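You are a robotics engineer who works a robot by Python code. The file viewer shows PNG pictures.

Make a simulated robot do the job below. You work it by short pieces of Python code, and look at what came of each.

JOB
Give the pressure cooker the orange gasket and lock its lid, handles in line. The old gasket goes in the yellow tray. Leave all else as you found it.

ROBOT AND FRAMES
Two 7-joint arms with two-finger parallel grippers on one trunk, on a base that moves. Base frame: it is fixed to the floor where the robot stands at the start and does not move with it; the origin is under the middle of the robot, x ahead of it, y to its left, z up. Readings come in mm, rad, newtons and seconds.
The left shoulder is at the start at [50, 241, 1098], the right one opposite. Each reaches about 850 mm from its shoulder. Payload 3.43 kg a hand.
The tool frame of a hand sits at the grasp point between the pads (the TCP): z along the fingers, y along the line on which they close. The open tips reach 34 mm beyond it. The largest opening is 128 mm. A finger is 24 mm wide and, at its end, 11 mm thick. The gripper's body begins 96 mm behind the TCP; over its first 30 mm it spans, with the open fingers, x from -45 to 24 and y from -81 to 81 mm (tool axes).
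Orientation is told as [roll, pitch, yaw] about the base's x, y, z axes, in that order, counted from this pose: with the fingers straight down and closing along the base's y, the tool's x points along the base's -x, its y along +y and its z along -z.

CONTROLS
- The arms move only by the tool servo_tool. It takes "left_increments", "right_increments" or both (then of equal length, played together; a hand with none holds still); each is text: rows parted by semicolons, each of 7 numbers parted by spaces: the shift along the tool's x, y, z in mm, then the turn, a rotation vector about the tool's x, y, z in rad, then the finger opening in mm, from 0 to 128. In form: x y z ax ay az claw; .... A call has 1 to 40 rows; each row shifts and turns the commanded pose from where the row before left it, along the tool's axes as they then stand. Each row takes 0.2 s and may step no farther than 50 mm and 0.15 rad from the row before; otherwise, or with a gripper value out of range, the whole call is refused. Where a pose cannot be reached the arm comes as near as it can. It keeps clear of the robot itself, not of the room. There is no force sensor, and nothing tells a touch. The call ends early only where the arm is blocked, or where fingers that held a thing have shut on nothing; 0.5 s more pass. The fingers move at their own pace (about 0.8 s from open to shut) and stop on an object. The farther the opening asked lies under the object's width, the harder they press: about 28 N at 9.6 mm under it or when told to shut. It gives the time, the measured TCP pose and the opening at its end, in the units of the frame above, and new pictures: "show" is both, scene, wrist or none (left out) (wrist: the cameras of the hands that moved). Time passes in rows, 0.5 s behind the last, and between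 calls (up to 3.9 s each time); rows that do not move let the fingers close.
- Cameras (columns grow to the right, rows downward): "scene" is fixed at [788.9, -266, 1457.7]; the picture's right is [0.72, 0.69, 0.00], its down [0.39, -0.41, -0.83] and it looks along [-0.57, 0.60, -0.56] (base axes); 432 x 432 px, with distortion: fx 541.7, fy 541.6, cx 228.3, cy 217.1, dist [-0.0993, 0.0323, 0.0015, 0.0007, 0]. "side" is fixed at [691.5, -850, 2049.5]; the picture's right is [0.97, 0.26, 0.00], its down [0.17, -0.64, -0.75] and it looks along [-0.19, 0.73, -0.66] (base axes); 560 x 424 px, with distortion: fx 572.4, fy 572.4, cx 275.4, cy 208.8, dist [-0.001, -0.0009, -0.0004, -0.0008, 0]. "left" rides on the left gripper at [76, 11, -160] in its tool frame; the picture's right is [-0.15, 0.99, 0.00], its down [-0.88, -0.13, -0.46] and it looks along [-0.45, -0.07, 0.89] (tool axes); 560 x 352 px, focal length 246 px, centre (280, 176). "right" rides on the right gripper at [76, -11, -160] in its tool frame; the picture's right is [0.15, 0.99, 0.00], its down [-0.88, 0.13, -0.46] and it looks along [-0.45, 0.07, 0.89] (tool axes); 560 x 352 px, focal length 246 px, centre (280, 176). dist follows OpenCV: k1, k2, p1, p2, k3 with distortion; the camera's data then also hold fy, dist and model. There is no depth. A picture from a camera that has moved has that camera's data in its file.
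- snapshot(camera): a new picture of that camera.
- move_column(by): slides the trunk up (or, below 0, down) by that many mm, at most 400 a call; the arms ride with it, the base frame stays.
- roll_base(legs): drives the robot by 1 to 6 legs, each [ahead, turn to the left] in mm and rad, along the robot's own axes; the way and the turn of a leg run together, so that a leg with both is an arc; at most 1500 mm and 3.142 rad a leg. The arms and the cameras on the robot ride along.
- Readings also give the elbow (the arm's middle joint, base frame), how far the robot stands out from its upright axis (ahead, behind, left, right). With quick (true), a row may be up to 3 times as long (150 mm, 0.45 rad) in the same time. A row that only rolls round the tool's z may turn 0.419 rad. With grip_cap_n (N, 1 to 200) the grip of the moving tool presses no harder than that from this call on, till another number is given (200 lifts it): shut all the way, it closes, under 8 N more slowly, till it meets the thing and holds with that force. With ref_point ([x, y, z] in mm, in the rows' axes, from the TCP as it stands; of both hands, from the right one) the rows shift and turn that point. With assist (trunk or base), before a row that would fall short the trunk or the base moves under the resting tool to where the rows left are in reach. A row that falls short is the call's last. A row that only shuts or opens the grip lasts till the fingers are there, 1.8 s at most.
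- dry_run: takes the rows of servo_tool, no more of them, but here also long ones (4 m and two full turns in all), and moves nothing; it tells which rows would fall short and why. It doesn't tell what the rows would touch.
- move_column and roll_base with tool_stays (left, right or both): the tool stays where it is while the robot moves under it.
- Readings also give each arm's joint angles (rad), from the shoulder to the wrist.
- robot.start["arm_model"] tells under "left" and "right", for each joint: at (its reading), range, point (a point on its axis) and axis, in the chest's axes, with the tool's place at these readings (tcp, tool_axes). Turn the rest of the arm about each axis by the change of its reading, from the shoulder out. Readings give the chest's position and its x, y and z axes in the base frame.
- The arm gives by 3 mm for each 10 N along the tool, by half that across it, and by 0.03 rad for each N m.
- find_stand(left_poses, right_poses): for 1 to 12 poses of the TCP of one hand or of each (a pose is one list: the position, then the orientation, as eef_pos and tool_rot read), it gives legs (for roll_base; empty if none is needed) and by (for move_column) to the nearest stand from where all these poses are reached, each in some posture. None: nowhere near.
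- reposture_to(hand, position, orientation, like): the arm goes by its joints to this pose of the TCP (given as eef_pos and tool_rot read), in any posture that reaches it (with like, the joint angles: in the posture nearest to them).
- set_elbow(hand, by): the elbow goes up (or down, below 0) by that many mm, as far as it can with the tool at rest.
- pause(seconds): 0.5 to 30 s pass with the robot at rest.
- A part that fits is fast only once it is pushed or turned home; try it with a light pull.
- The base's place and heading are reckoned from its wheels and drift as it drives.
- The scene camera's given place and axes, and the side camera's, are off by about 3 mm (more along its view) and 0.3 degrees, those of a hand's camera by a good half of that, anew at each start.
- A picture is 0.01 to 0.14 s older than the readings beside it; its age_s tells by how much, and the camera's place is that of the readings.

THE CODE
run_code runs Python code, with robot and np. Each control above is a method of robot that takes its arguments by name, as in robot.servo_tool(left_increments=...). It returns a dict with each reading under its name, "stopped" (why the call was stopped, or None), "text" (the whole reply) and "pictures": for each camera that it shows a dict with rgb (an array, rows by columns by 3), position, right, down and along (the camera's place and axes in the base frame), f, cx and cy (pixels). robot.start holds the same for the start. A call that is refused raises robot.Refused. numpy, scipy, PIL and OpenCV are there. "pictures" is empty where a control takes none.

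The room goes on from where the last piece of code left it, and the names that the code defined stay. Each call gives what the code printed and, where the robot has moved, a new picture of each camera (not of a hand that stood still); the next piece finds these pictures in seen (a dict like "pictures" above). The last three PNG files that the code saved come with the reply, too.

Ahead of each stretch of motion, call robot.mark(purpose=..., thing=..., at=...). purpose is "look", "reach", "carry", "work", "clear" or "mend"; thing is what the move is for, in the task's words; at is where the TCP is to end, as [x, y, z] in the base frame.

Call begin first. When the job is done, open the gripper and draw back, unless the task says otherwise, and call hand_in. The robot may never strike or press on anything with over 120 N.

Request:
begin()

```text
The code runs in /workdir/runs/start0.
t: 0.0
left_eef_pos: [377.7, 435.1, 1085.0]
left_tool_rot: [-0.002, -0.001, 0.001]
left_opening: 128.2
left_joint angles: [1.85, -0.293, 1.168, 1.658, 1.23, 2.011, 1.644]
left_elbow: [338.2, 169.2, 1187.5]
right_eef_pos: [304.8, -3.4, 1085.9]
right_tool_rot: [0.0, -0.001, -0.001]
right_opening: 127.9
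right_joint angles: [1.991, 0.216, -1.248, 1.784, -1.059, 1.854, -1.429]
right_elbow: [329.5, -287.4, 1231.0]
trunk travel left (down, up): [-269.0, 132.0]
robot x, y, heading: [-2.2, -0.6, 0.004]
stands out: [422.0, 280.0, 517.0, 346.0]
chest position: [0.5, 0.3, 1098.6]
chest axes: [[1.0, 0.0, 0.0], [0.0, 1.0, 0.0], [0.0, 0.0, 1.0]]
at 0 s; pictures: scene, right, left, side
```

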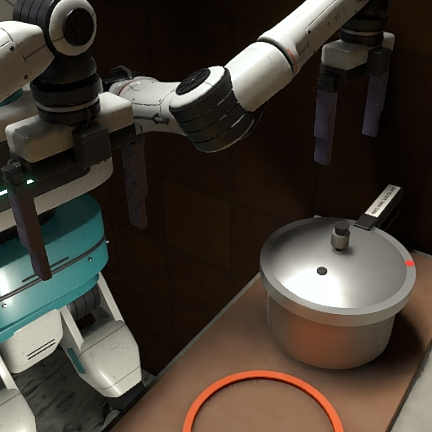

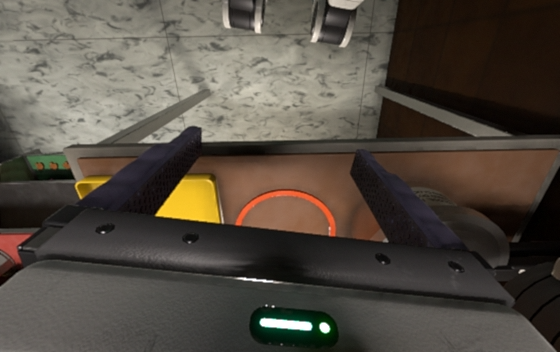

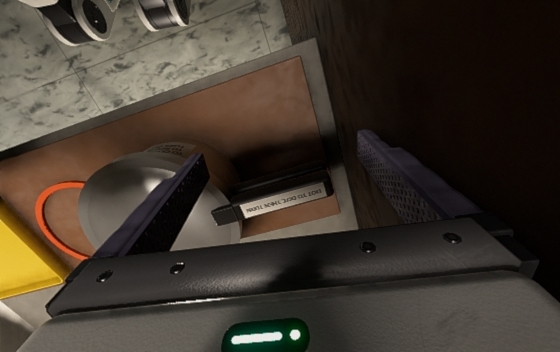

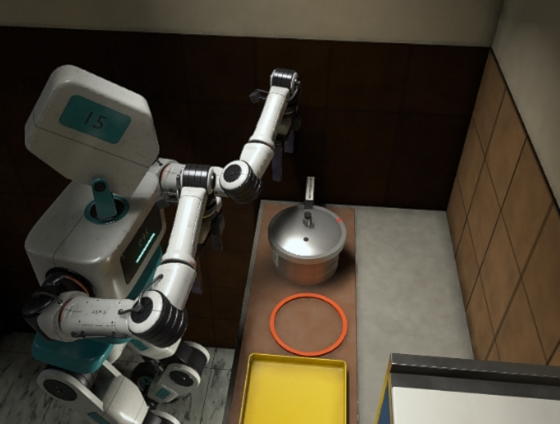

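```python
from PIL import Image
import cv2
print(robot.start.keys())
P=robot.start['pictures']
for k,v in P.items():
    print(k,{a:(b if a!='rgb' else b.shape) for a,b in v.items()})
print(robot.start['arm_model'])
def up(im,box,s,name):
    a=Image.fromarray(im).crop(box); a=a.resize((int(a.width*s),int(a.height*s)),Image.LANCZOS); a.save(name)
up(P['scene']['rgb'],(240,170,432,390),5,'a.png')
up(P['side']['rgb'],(230,160,380,424),5,'b.png')
up(P['left']['rgb'],(60,110,360,290),4,'c.png')
```

```text
dict_keys(['stopped', 'text', 't', 'left_eef_pos', 'left_tool_rot', 'left_opening', 'left_joint angles', 'left_elbow', 'right_eef_pos', 'right_tool_rot', 'right_opening', 'right_joint angles', 'right_elbow', 'trunk travel left (down, up)', 'robot x, y, heading', 'stands out', 'chest position', 'chest axes', 'pictures', 'arm_model'])
scene {'position': array([ 788.9, -266. , 1457.7]), 'right': array([0.7237, 0.6901, 0.    ]), 'down': array([ 0.3877, -0.4065, -0.8273]), 'along': array([-0.5709,  0.5987, -0.5617]), 'f': 541.7, 'cx': 228.3, 'cy': 217.1, 'fy': 541.6, 'dist': array([-0.0993,  0.0323,  0.0015,  0.0007,  0.    ]), 'model': 'radial', 'age_s': 0.097, 'rgb': (432, 432, 3)}
right {'position': array([ 229.2,  -15.1, 1246.5]), 'right': array([-1.470e-01,  9.892e-01,  5.000e-04]), 'down': array([0.8812, 0.1307, 0.4544]), 'along': array([ 0.4494,  0.0672, -0.8908]), 'f': 245.6, 'cx': 280.0, 'cy': 176.0, 'age_s': 0.038, 'rgb': (352, 560, 3)}
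left {'position': array([ 299.8,  447.6, 1246.2]), 'right': array([0.1457, 0.9893, 0.0016]), 'down': array([ 0.8812, -0.1304,  0.4544]), 'along': array([ 0.4498, -0.0649, -0.8908]), 'f': 245.6, 'cx': 280.0, 'cy': 176.0, 'age_s': 0.05, 'rgb': (352, 560, 3)}
side {'position': array([ 691.5, -850. , 2049.5]), 'right': array([0.9668, 0.2555, 0.    ]), 'down': array([ 0.1686, -0.6379, -0.7515]), 'along': array([-0.192 ,  0.7265, -0.6598]), 'f': 572.4, 'cx': 275.4, 'cy': 208.8, 'fy': 572.4, 'dist': array([-0.001 , -0.0009, -0.0004, -0.0008,  0.    ]), 'model': 'radial', 'age_s': 0.108, 'rgb': (424, 560, 3)}
{'left': {'at': [1.8497, -0.29356, 1.16815, 1.65841, 1.23081, 2.00992, 1.6448], 'range': [[-1.15192, 2.96706], [-0.40143, 2.56563], [-2.56563, 2.56563], [0.03491, 2.51327], [-2.86234, 2.86234], [-2.00713, 2.00713], [-3.00197, 3.00197]], 'point': [[50.0, 176.7, 0.0], [50.0, 241.1, 0.0], [135.6, 214.2, 24.5], [338.2, 169.1, 90.7], [363.3, 251.5, 137.5], [376.9, 435.6, 224.3], [376.9, 435.6, 169.3]], 'axis': [[0.0, -1.0, 0.0], [-0.2753, 0.0, 0.9614], [-0.9202, 0.2893, -0.2635], [-0.3623, -0.3751, 0.8533], [-0.067, -0.9026, -0.4252], [-0.9973, 0.074, 0.0], [0.0, -0.0001, 1.0]], 'slides': [False, False, False, False, False, False, False], 'tcp': [376.9, 435.6, -11.7], 'tool_axes': [[-1.0, 0.0, 0.0], [0.0, 1.0, 0.0001], [0.0, 0.0001, -1.0]]}, 'right': {'at': [1.9916, 0.21607, -1.24808, 1.78442, -1.05976, 1.85354, -1.43012], 'range': [[-1.15192, 2.96706], [-0.40143, 2.56563], [-2.56563, 2.56563], [0.03491, 2.51327], [-2.86234, 2.86234], [-2.00713, 2.00713], [-3.00197, 3.00197]], 'point': [[50.0, -176.8, 0.0], [50.0, -241.2, 0.0], [132.9, -261.1, 37.1], [327.5, -289.1, 131.2], [332.3, -198.1, 167.4], [304.9, -4.1, 224.4], [304.9, -4.1, 169.4]], 'axis': [[0.0, -1.0, 0.0], [0.4086, 0.0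, -0.9127], [0.8915, -0.2144, 0.3991], [-0.4495, -0.3097, 0.8378], [-0.1342, 0.9507, 0.2795], [-0.9902, -0.14, 0.0008], [-0.0008, 0.0003, -1.0]], 'slides': [False, False, False, False, False, False, False], 'tcp': [304.7, -4.1, -11.6], 'tool_axes': [[-1.0, 0.0003, 0.0008], [0.0003, 1.0, 0.0003], [-0.0008, 0.0003, -1.0]]}}
at 0 s; pictures: a.png, b.png, c.png
```

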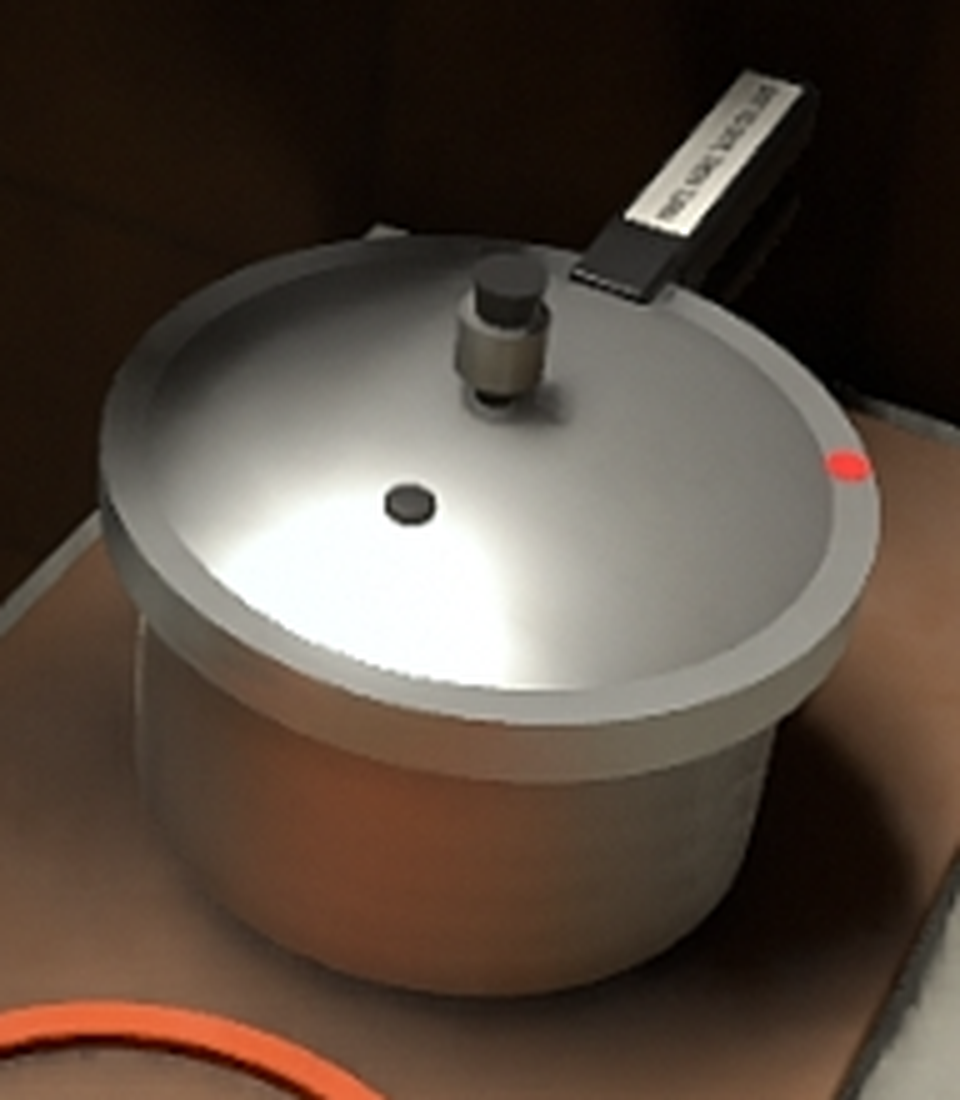

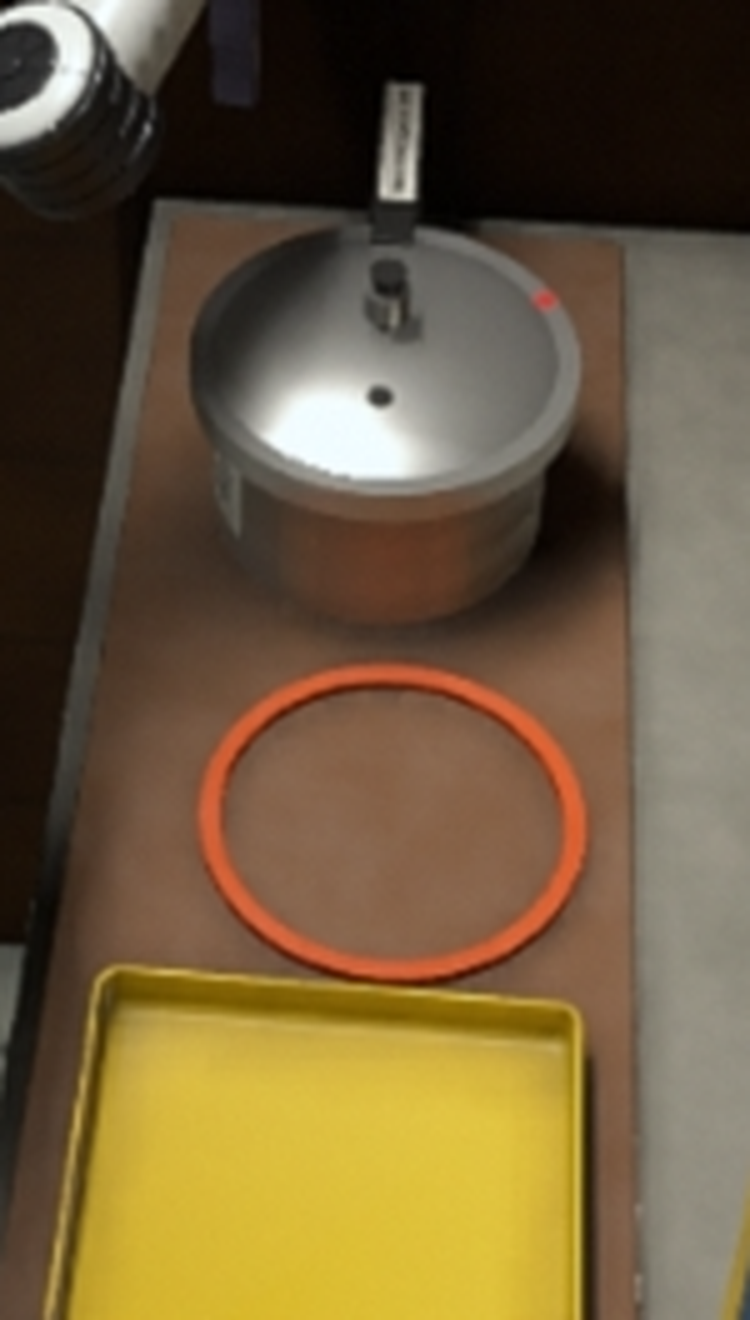

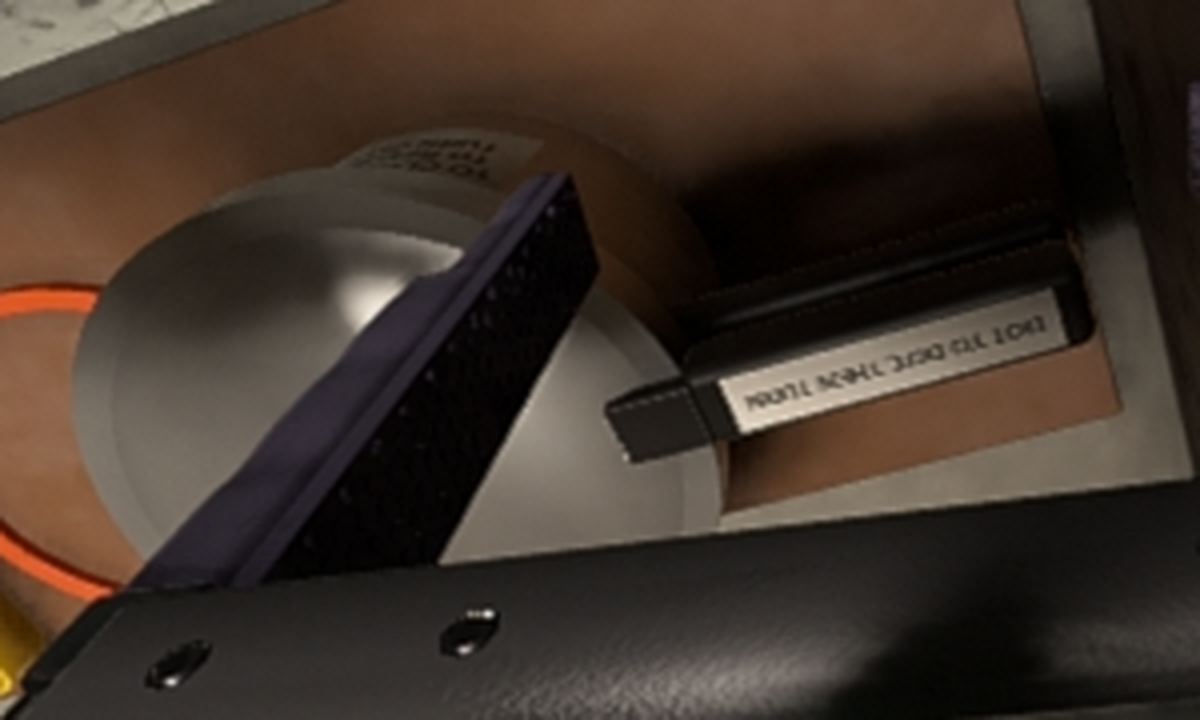

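```python
def avg(cam,n=6):
    L=[robot.snapshot(camera=cam)['pictures'][cam] for _ in range(n)]
    d=dict(L[-1]); d['rgb']=np.mean([l['rgb'].astype(float) for l in L],0).round().astype(np.uint8); return d
S0={c:avg(c) for c in ['scene','side','left','right']}
def up(im,box,s,name,g=1.0,rot=0):
    a=(255*(im/255.)**g).astype(np.uint8)
    a=Image.fromarray(a).crop(box); a=a.resize((int(a.width*s),int(a.height*s)),Image.BICUBIC); a=a.rotate(rot); a.save(name)
up(S0['left']['rgb'],(130,125,220,175),12,'a.png',0.6,180)
up(S0['right']['rgb'],(380,170,520,270),8,'b.png',0.5,180)
up(S0['scene']['rgb'],(330,170,432,280),9,'c.png',0.45)
```

```text
at 0 s; pictures: a.png, b.png, c.png
```

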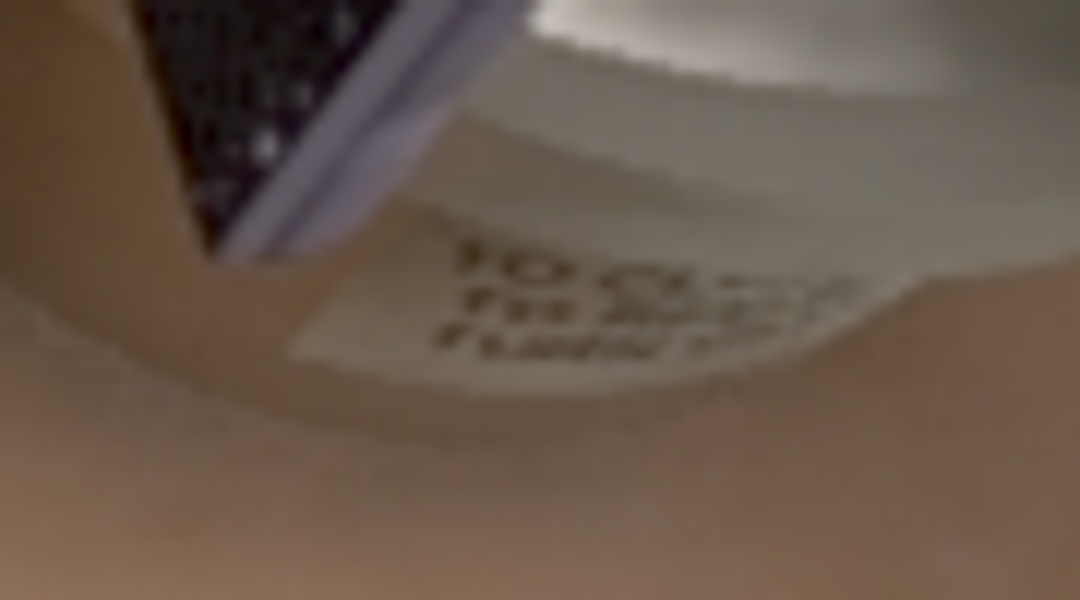

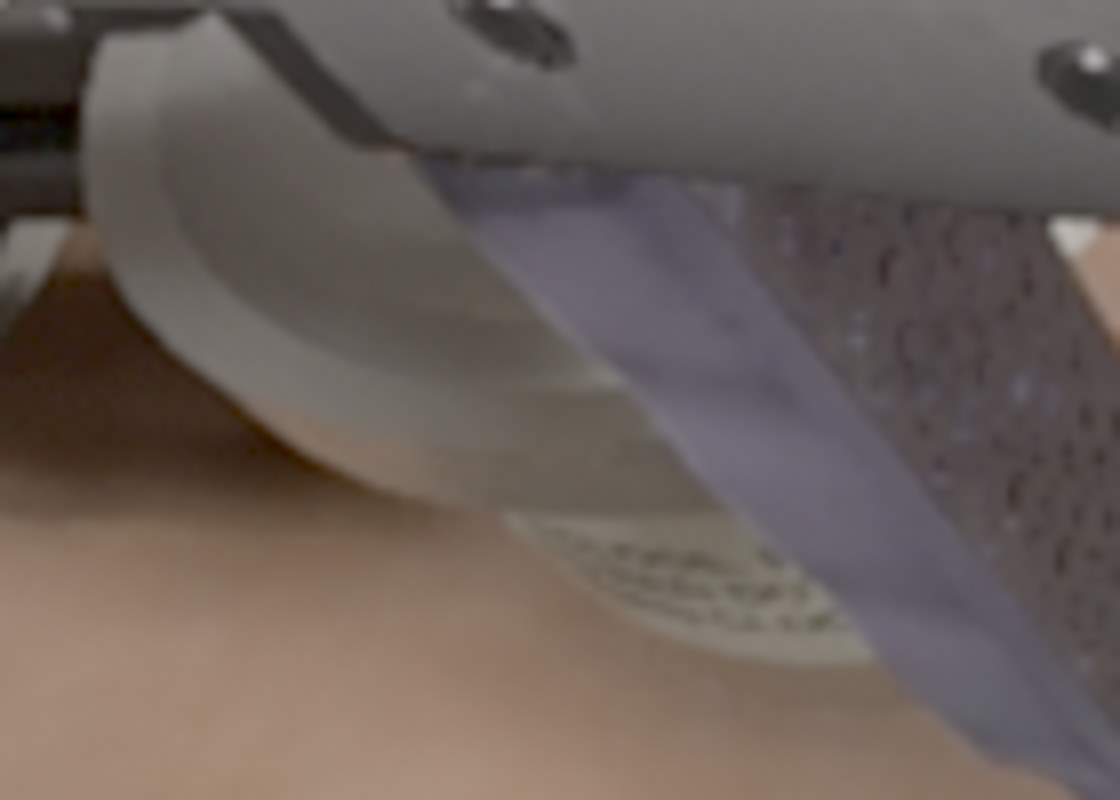

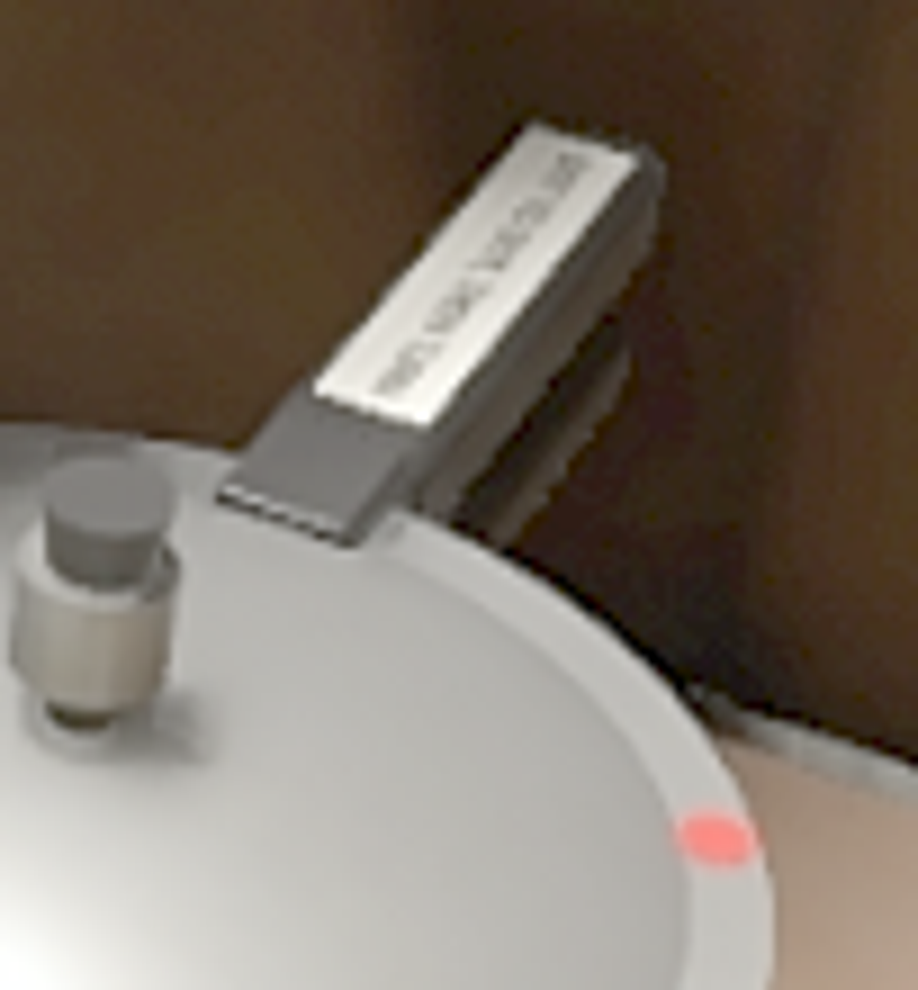

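```python
from scipy.optimize import least_squares
from scipy.spatial.transform import Rotation as Rot
def Kof(c): return np.array([[c['f'],0,c['cx']],[0,c.get('fy',c['f']),c['cy']],[0,0,1.]])
def Rof(c):
    R=np.array([c['right'],c['down'],c['along']]); u,s,vt=np.linalg.svd(R); return u@vt
def proj(c,X):
    X=np.atleast_2d(X).astype(float); Y=(X-c['position'])@Rof(c).T
    x=Y[:,0]/Y[:,2]; y=Y[:,1]/Y[:,2]
    if 'dist' in c:
        k1,k2,p1,p2,k3=c['dist']; r2=x*x+y*y; f=1+k1*r2+k2*r2*r2+k3*r2**3
        x,y=x*f+2*p1*x*y+p2*(r2+2*x*x), y*f+p1*(r2+2*y*y)+2*p2*x*y
    return np.c_[x*c['f']+c['cx'],y*c.get('fy',c['f'])+c['cy']]
def ray(c,uv):
    p=cv2.undistortPoints(np.array([[uv]],float),Kof(c),np.array(c.get('dist',np.zeros(5)),float))[0,0]
    d=Rof(c).T@np.array([p[0],p[1],1]); return d/np.linalg.norm(d)
def onz(c,uv,z):
    d=ray(c,uv); return c['position']+d*(z-c['position'][2])/d[2]
def tri(obs):
    A=np.zeros((3,3));b=np.zeros(3)
    for c,uv in obs:
        d=ray(c,uv);M=np.eye(3)-np.outer(d,d);A+=M;b+=M@c['position']
    X=np.linalg.solve(A,b)
    return X.round(1),[ (proj(c,X)[0]-uv).round(1) for c,uv in obs]
np.set_printoptions(suppress=True,precision=3,linewidth=160)
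sc,sd,lf,rt=[S0[k] for k in ['scene','side','left','right']]
def A(x,y): return (240+x/5-.5,170+y/5-.5)
def B(x,y): return (230+x/5-.5,160+y/5-.5)
def C(x,y): return (60+x/4-.5,110+y/4-.5)
print('dot',tri([(sc,A(848,466)),(sd,B(545,300))]))
print('valve top',tri([(sc,A(510,272)),(sd,B(388,270))]))
print('plug',tri([(sc,A(410,501)),(sd,B(379,395))]))
print('label near-left',tri([(sc,A(625,217)),(sd,B(378,199)),(lf,C(718,380))]))
print('label near-right',tri([(sc,A(688,237)),(sd,B(416,201)),(lf,C(738,433))]))
print('label far-left',tri([(sc,A(747,70)),(sd,B(388,83)),(lf,C(1053,289))]))
print('label far-right',tri([(sc,A(803,86)),(sd,B(424,85)),(lf,C(1067,345))]))
print('block nl',tri([(sc,A(571,274)),(lf,C(607,408))]))
print('block nr',tri([(sc,A(640,296)),(lf,C(628,461))]))
print('mat corner far-left',tri([(sd,B(174,218)),(lf,(300.5,55.5))]))
print('mat corner far-right',tri([(sd,B(623,241)),(lf,C(1120,410))]))
print('table corner',tri([(sd,B(156,200)),(lf,(315.5,38.5)),(sc,A(380,225))]))
up(S0['left']['rgb'],(0,0,560,352),2.5,'a.png',0.6)
up(S0['right']['rgb'],(0,0,560,352),2.5,'b.png',0.6)
up(S0['side']['rgb'],(0,0,560,424),2.5,'c.png',0.6)
```

```text
dot (array([559.9, 350. , 965.1]), [array([-1.7,  1.6]), array([ 0.6, -1.1])])
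valve top (array([ 482.8,  276.2, 1033.8]), [array([-1.5,  1.7]), array([ 0.5, -1.1])])
plug (array([489.1, 230.2, 984.7]), [array([-0.9,  1.4]), array([ 0.2, -0.8])])
label near-left (array([459.2, 375.7, 994.9]), [array([-4. ,  0.5]), array([ 1.4, -0.5]), array([1.5, 0.7])])
label near-right (array([480. , 378. , 995.7]), [array([-4.1,  0.7]), array([ 1.1, -0.4]), array([1.8, 1.3])])
label far-left (array([442.3, 479.3, 996.3]), [array([-3.9,  0.6]), array([ 1.4, -0.3]), array([1.9, 1.1])])
label far-right (array([462.5, 482.3, 996.6]), [array([-3.5,  0.9]), array([ 1. , -0.3]), array([2. , 1.5])])
block nl (array([466. , 339.6, 995.3]), [array([-2.3,  0.3]), array([2. , 1.9])])
block nr (array([487.3, 341.5, 996.2]), [array([-3. ,  0.6]), array([2.5, 2.5])])
mat corner far-left (array([307.5, 474.9, 863.1]), [array([ 0.8, -0.1]), array([-0.8, -1.8])])
mat corner far-right (array([584.2, 520.1, 866.1]), [array([-0.2,  0.2]), array([0.4, 0.4])])
table corner (array([291.2, 500.8, 853.9]), [array([ 1.7, -0.2]), array([ 0.9, -0.9]), array([-2.8,  0.1])])
at 0 s; pictures: a.png, b.png, c.png
```

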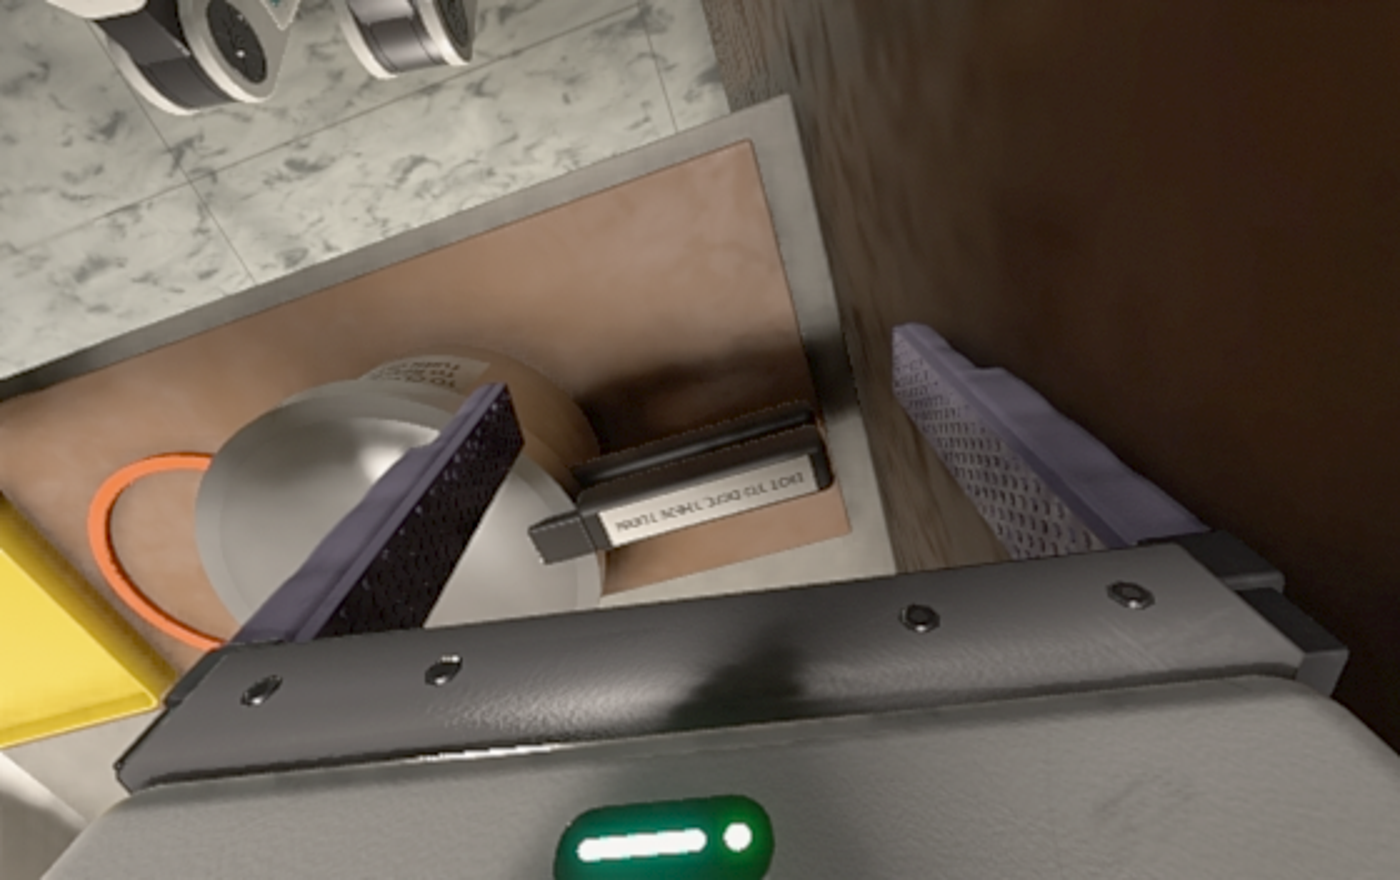

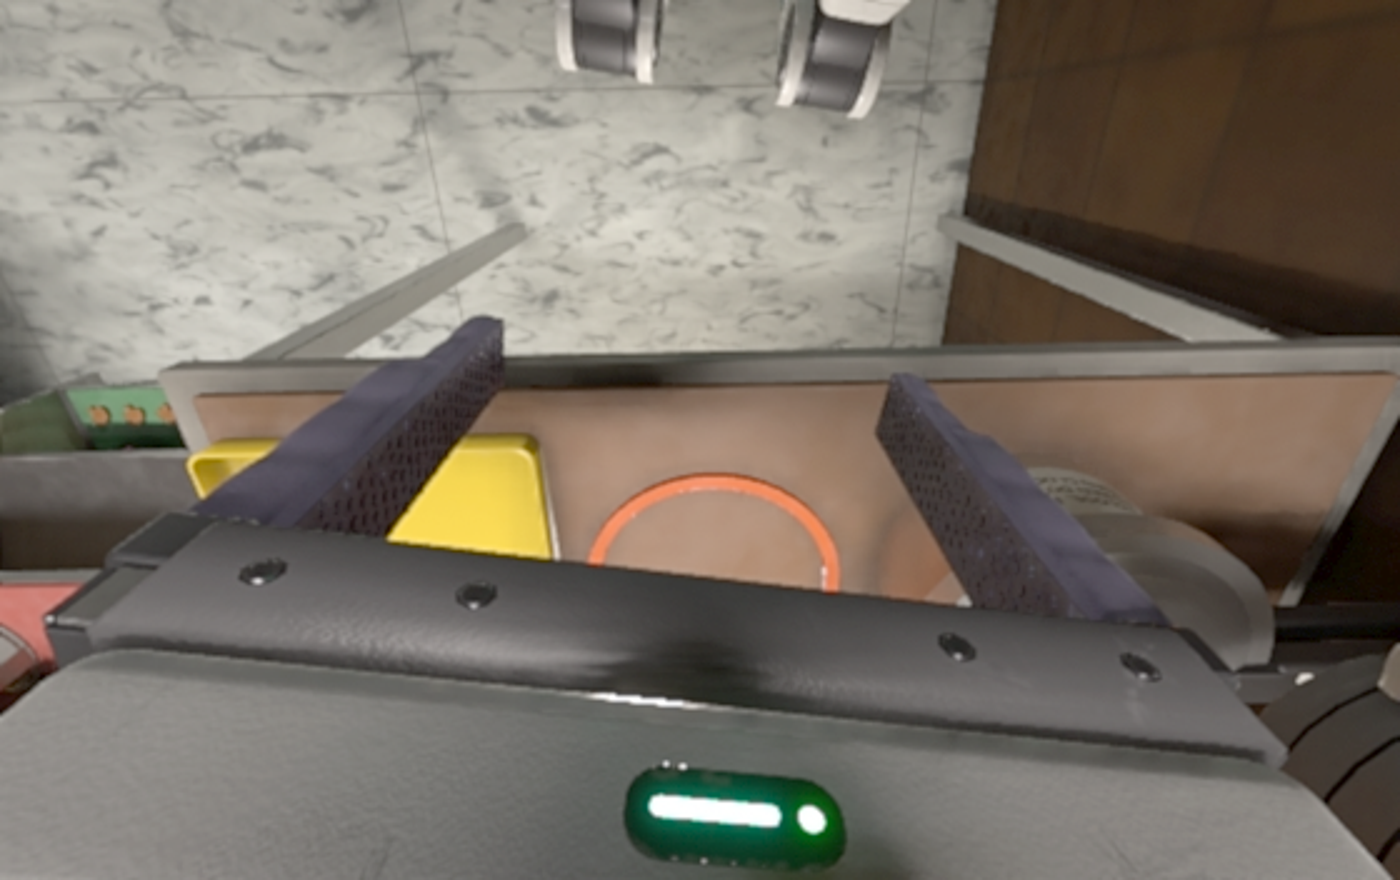

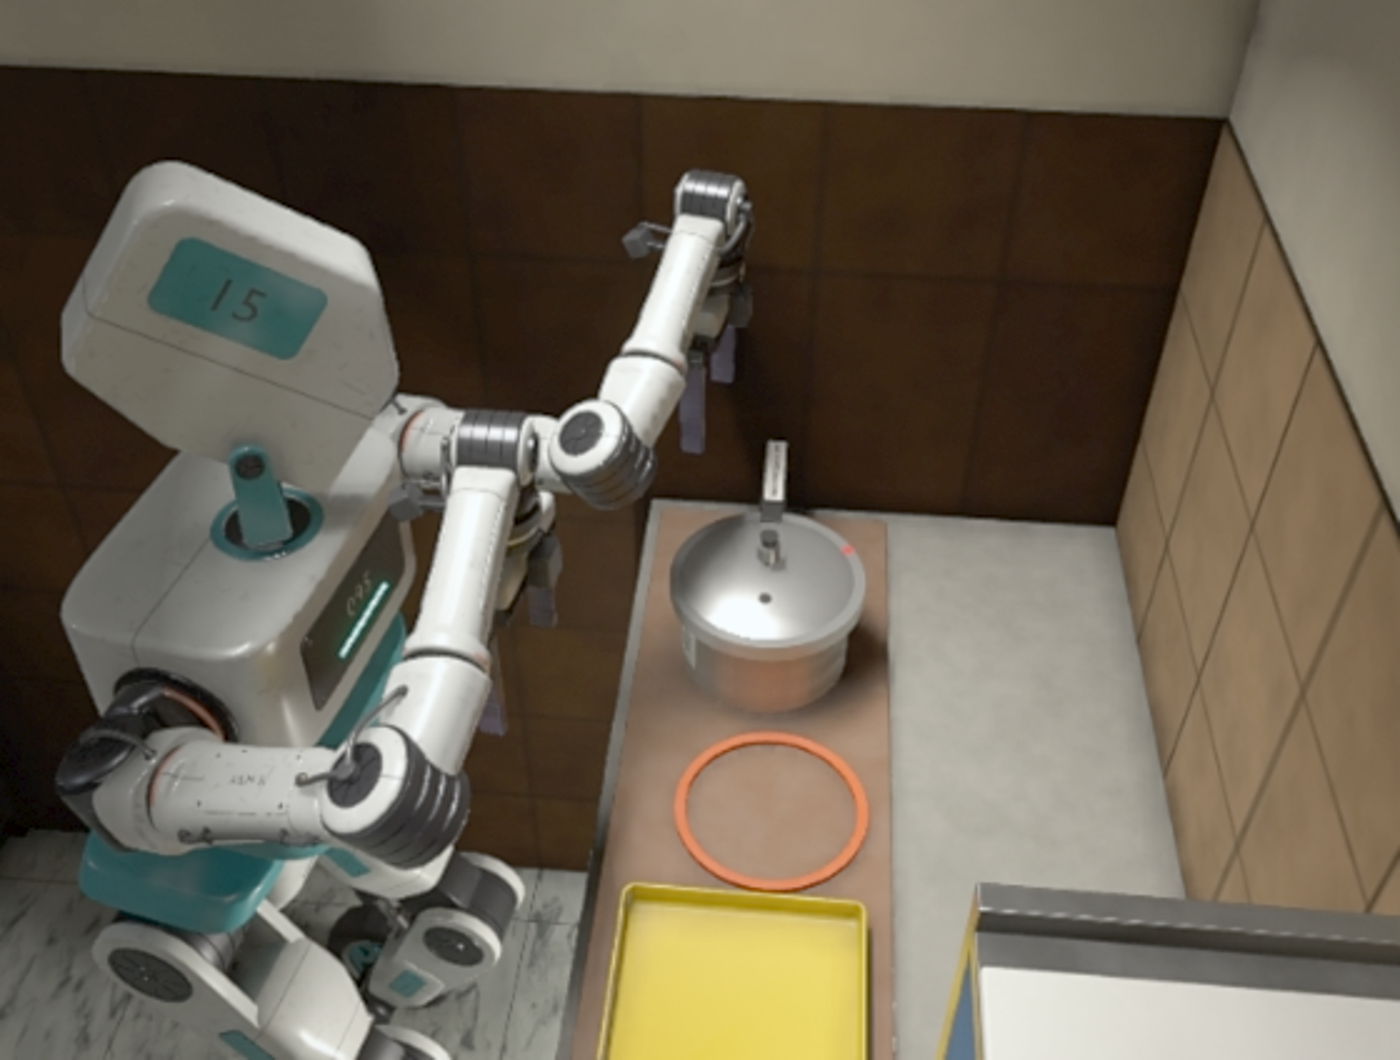

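```python
def grid(c,box,s,name,g=0.7,pts=None,lines=None,step=10):
    im=c['rgb']; a=(255*(im/255.)**g).astype(np.uint8)
    a=np.array(Image.fromarray(a).crop(box).resize((int((box[2]-box[0])*s),int((box[3]-box[1])*s)),Image.BICUBIC))
    f=lambda uv:(int(round((uv[0]+.5-box[0])*s)),int(round((uv[1]+.5-box[1])*s)))
    if step:
        for u in range(-(-box[0]//step)*step,box[2],step):
            x=f((u,0))[0]; cv2.line(a,(x,0),(x,8),(255,255,0),1); cv2.putText(a,str(u),(x-12,20),0,.38,(255,255,0),1)
        for v in range(-(-box[1]//step)*step,box[3],step):
            y=f((0,v))[1]; cv2.line(a,(0,y),(8,y),(255,255,0),1); cv2.putText(a,str(v),(10,y+4),0,.38,(255,255,0),1)
    if pts is not None:
        for uv in proj(c,pts):
            if abs(uv).max()<5000: cv2.circle(a,f(uv),2,(0,255,0),-1)
    for L in (lines or []):
        U=proj(c,L)
        for i in range(len(U)-1):
            if abs(U[i:i+2]).max()<5000: cv2.line(a,f(U[i]),f(U[i+1]),(0,255,255),1,cv2.LINE_AA)
    Image.fromarray(a).save(name)
R0=np.diag([-1.,1,-1])
def Rtool(rpy): return Rot.from_euler('xyz',rpy).as_matrix()@R0
def rpy(R): return Rot.from_matrix(R@R0).as_euler('xyz')
def tips(st,h):
    p=np.array(st[h+'_eef_pos']);R=Rtool(st[h+'_tool_rot']);o=st[h+'_opening']/2
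    return np.array([p+R@[x,s*(o+t),34] for s in(-1,1) for t in(0,11) for x in(-12,12)])
st=robot.start
T=np.r_[tips(st,'left'),tips(st,'right')]
grid(sc,(295,60,405,180),8,'a.png',0.5,T)
grid(sc,(10,180,170,290),7,'b.png',0.5,T)
grid(sd,(170,120,310,310),6,'c.png',0.5,T)
```

```text
at 0 s; pictures: a.png, b.png, c.png
```

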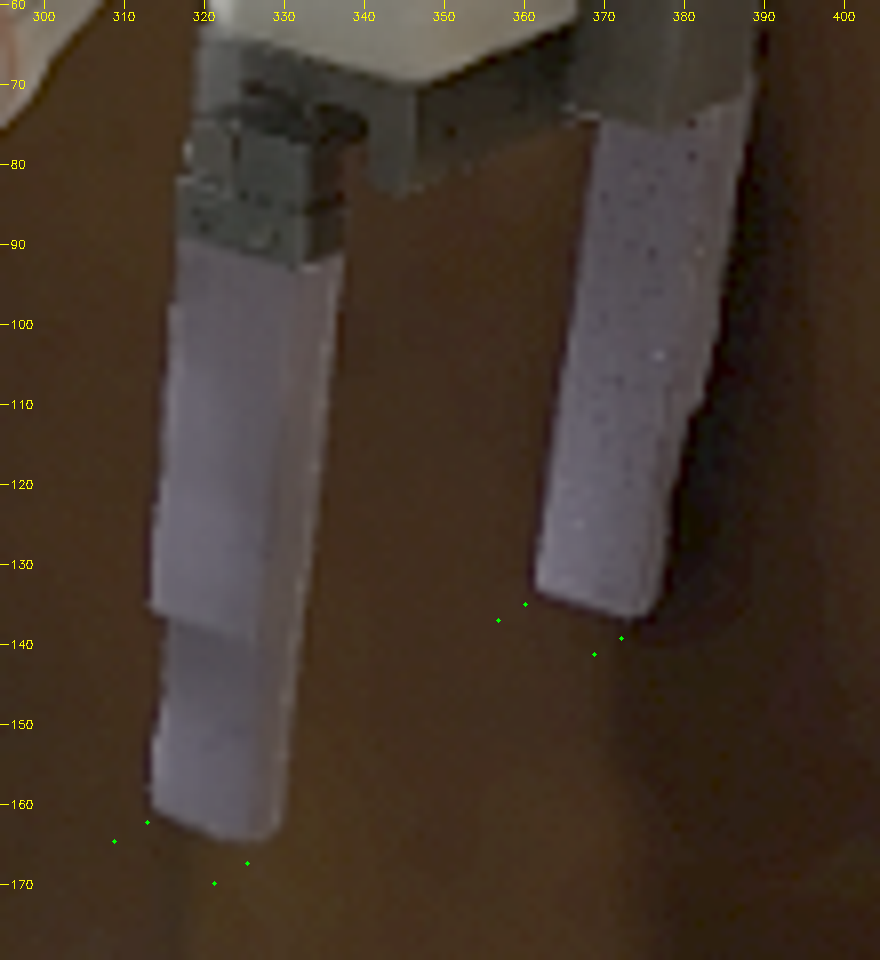

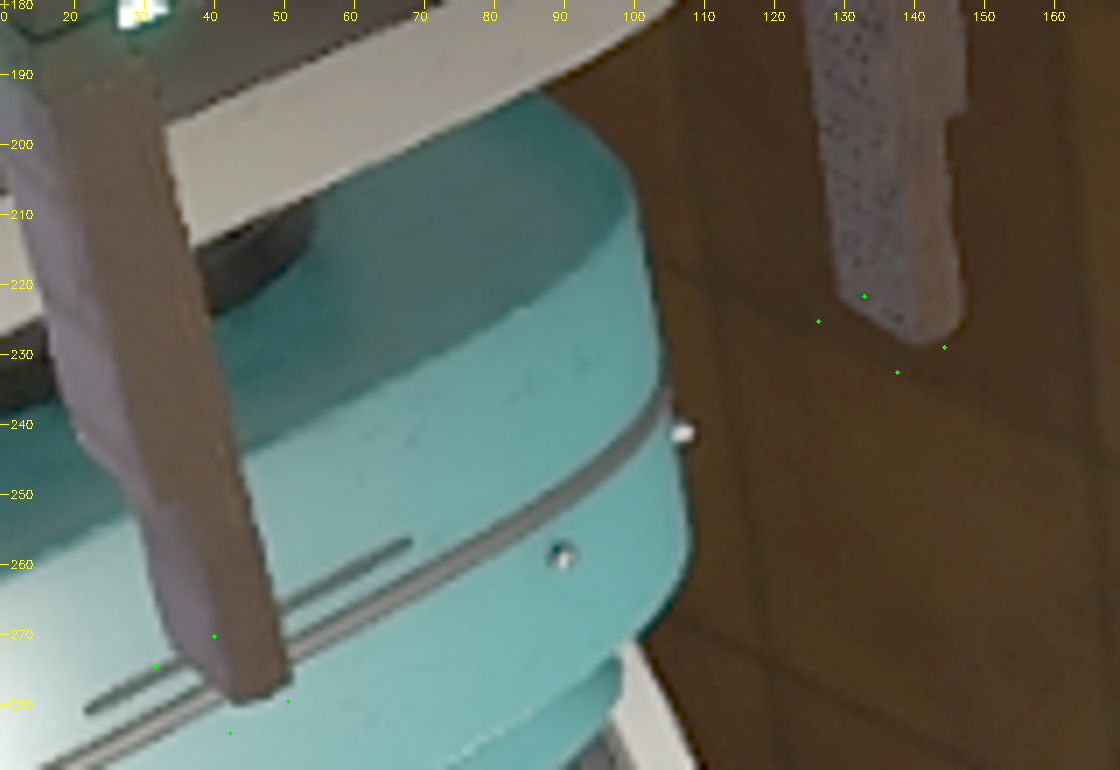

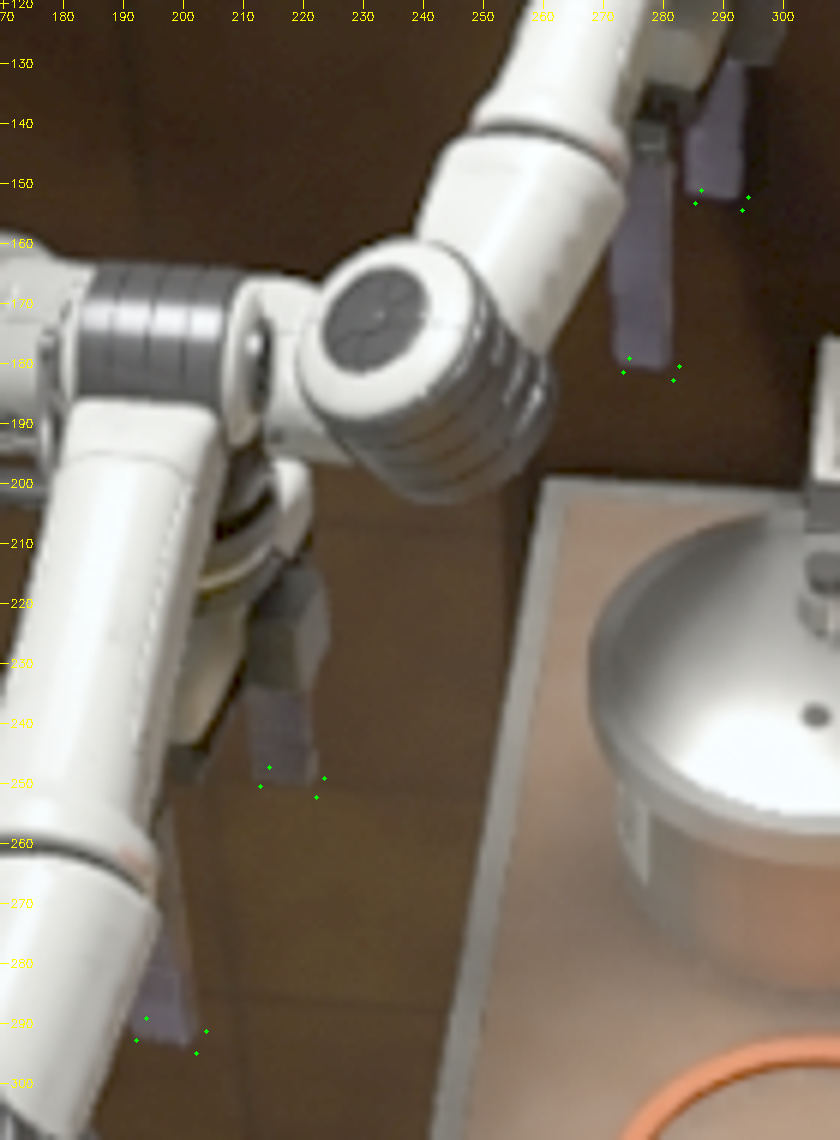

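```python
grid(lf,(170,110,400,200),6,'a.png',0.5,tips(st,'left'))
grid(rt,(160,110,390,200),6,'b.png',0.5,tips(st,'right'))
grid(lf,(200,150,350,250),9,'c.png',0.4)
print(proj(lf,tips(st,'left')),proj(rt,tips(st,'right')))
print(proj(sc,T),proj(sd,T))
```

```text
[[209.385 176.746]
 [201.588 151.856]
 [197.457 178.368]
 [189.072 153.645]
 [354.224 157.047]
 [353.9   130.086]
 [367.174 155.285]
 [367.547 128.135]] [[204.082 154.765]
 [204.359 127.427]
 [190.992 152.983]
 [190.558 125.445]
 [349.713 174.583]
 [357.548 149.418]
 [361.7   176.215]
 [370.127 151.224]]
[[325.402 167.351]
 [312.864 162.242]
 [321.281 169.83 ]
 [308.703 164.641]
 [368.741 141.286]
 [356.71  136.97 ]
 [372.097 139.268]
 [360.111 135.01 ]
 [ 50.689 279.644]
 [ 40.017 270.345]
 [ 42.329 284.169]
 [ 31.755 274.677]
 [137.708 232.696]
 [126.287 225.291]
 [144.391 229.103]
 [132.933 221.835]] [[282.634 180.436]
 [274.353 179.088]
 [281.666 182.805]
 [273.346 181.444]
 [293.24  154.468]
 [285.385 153.264]
 [294.096 152.372]
 [286.275 151.179]
 [203.838 291.316]
 [193.901 289.248]
 [202.143 294.937]
 [192.15  292.843]
 [222.115 252.263]
 [212.779 250.462]
 [223.574 249.147]
 [214.286 247.365]]
at 0 s; pictures: a.png, b.png, c.png
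```

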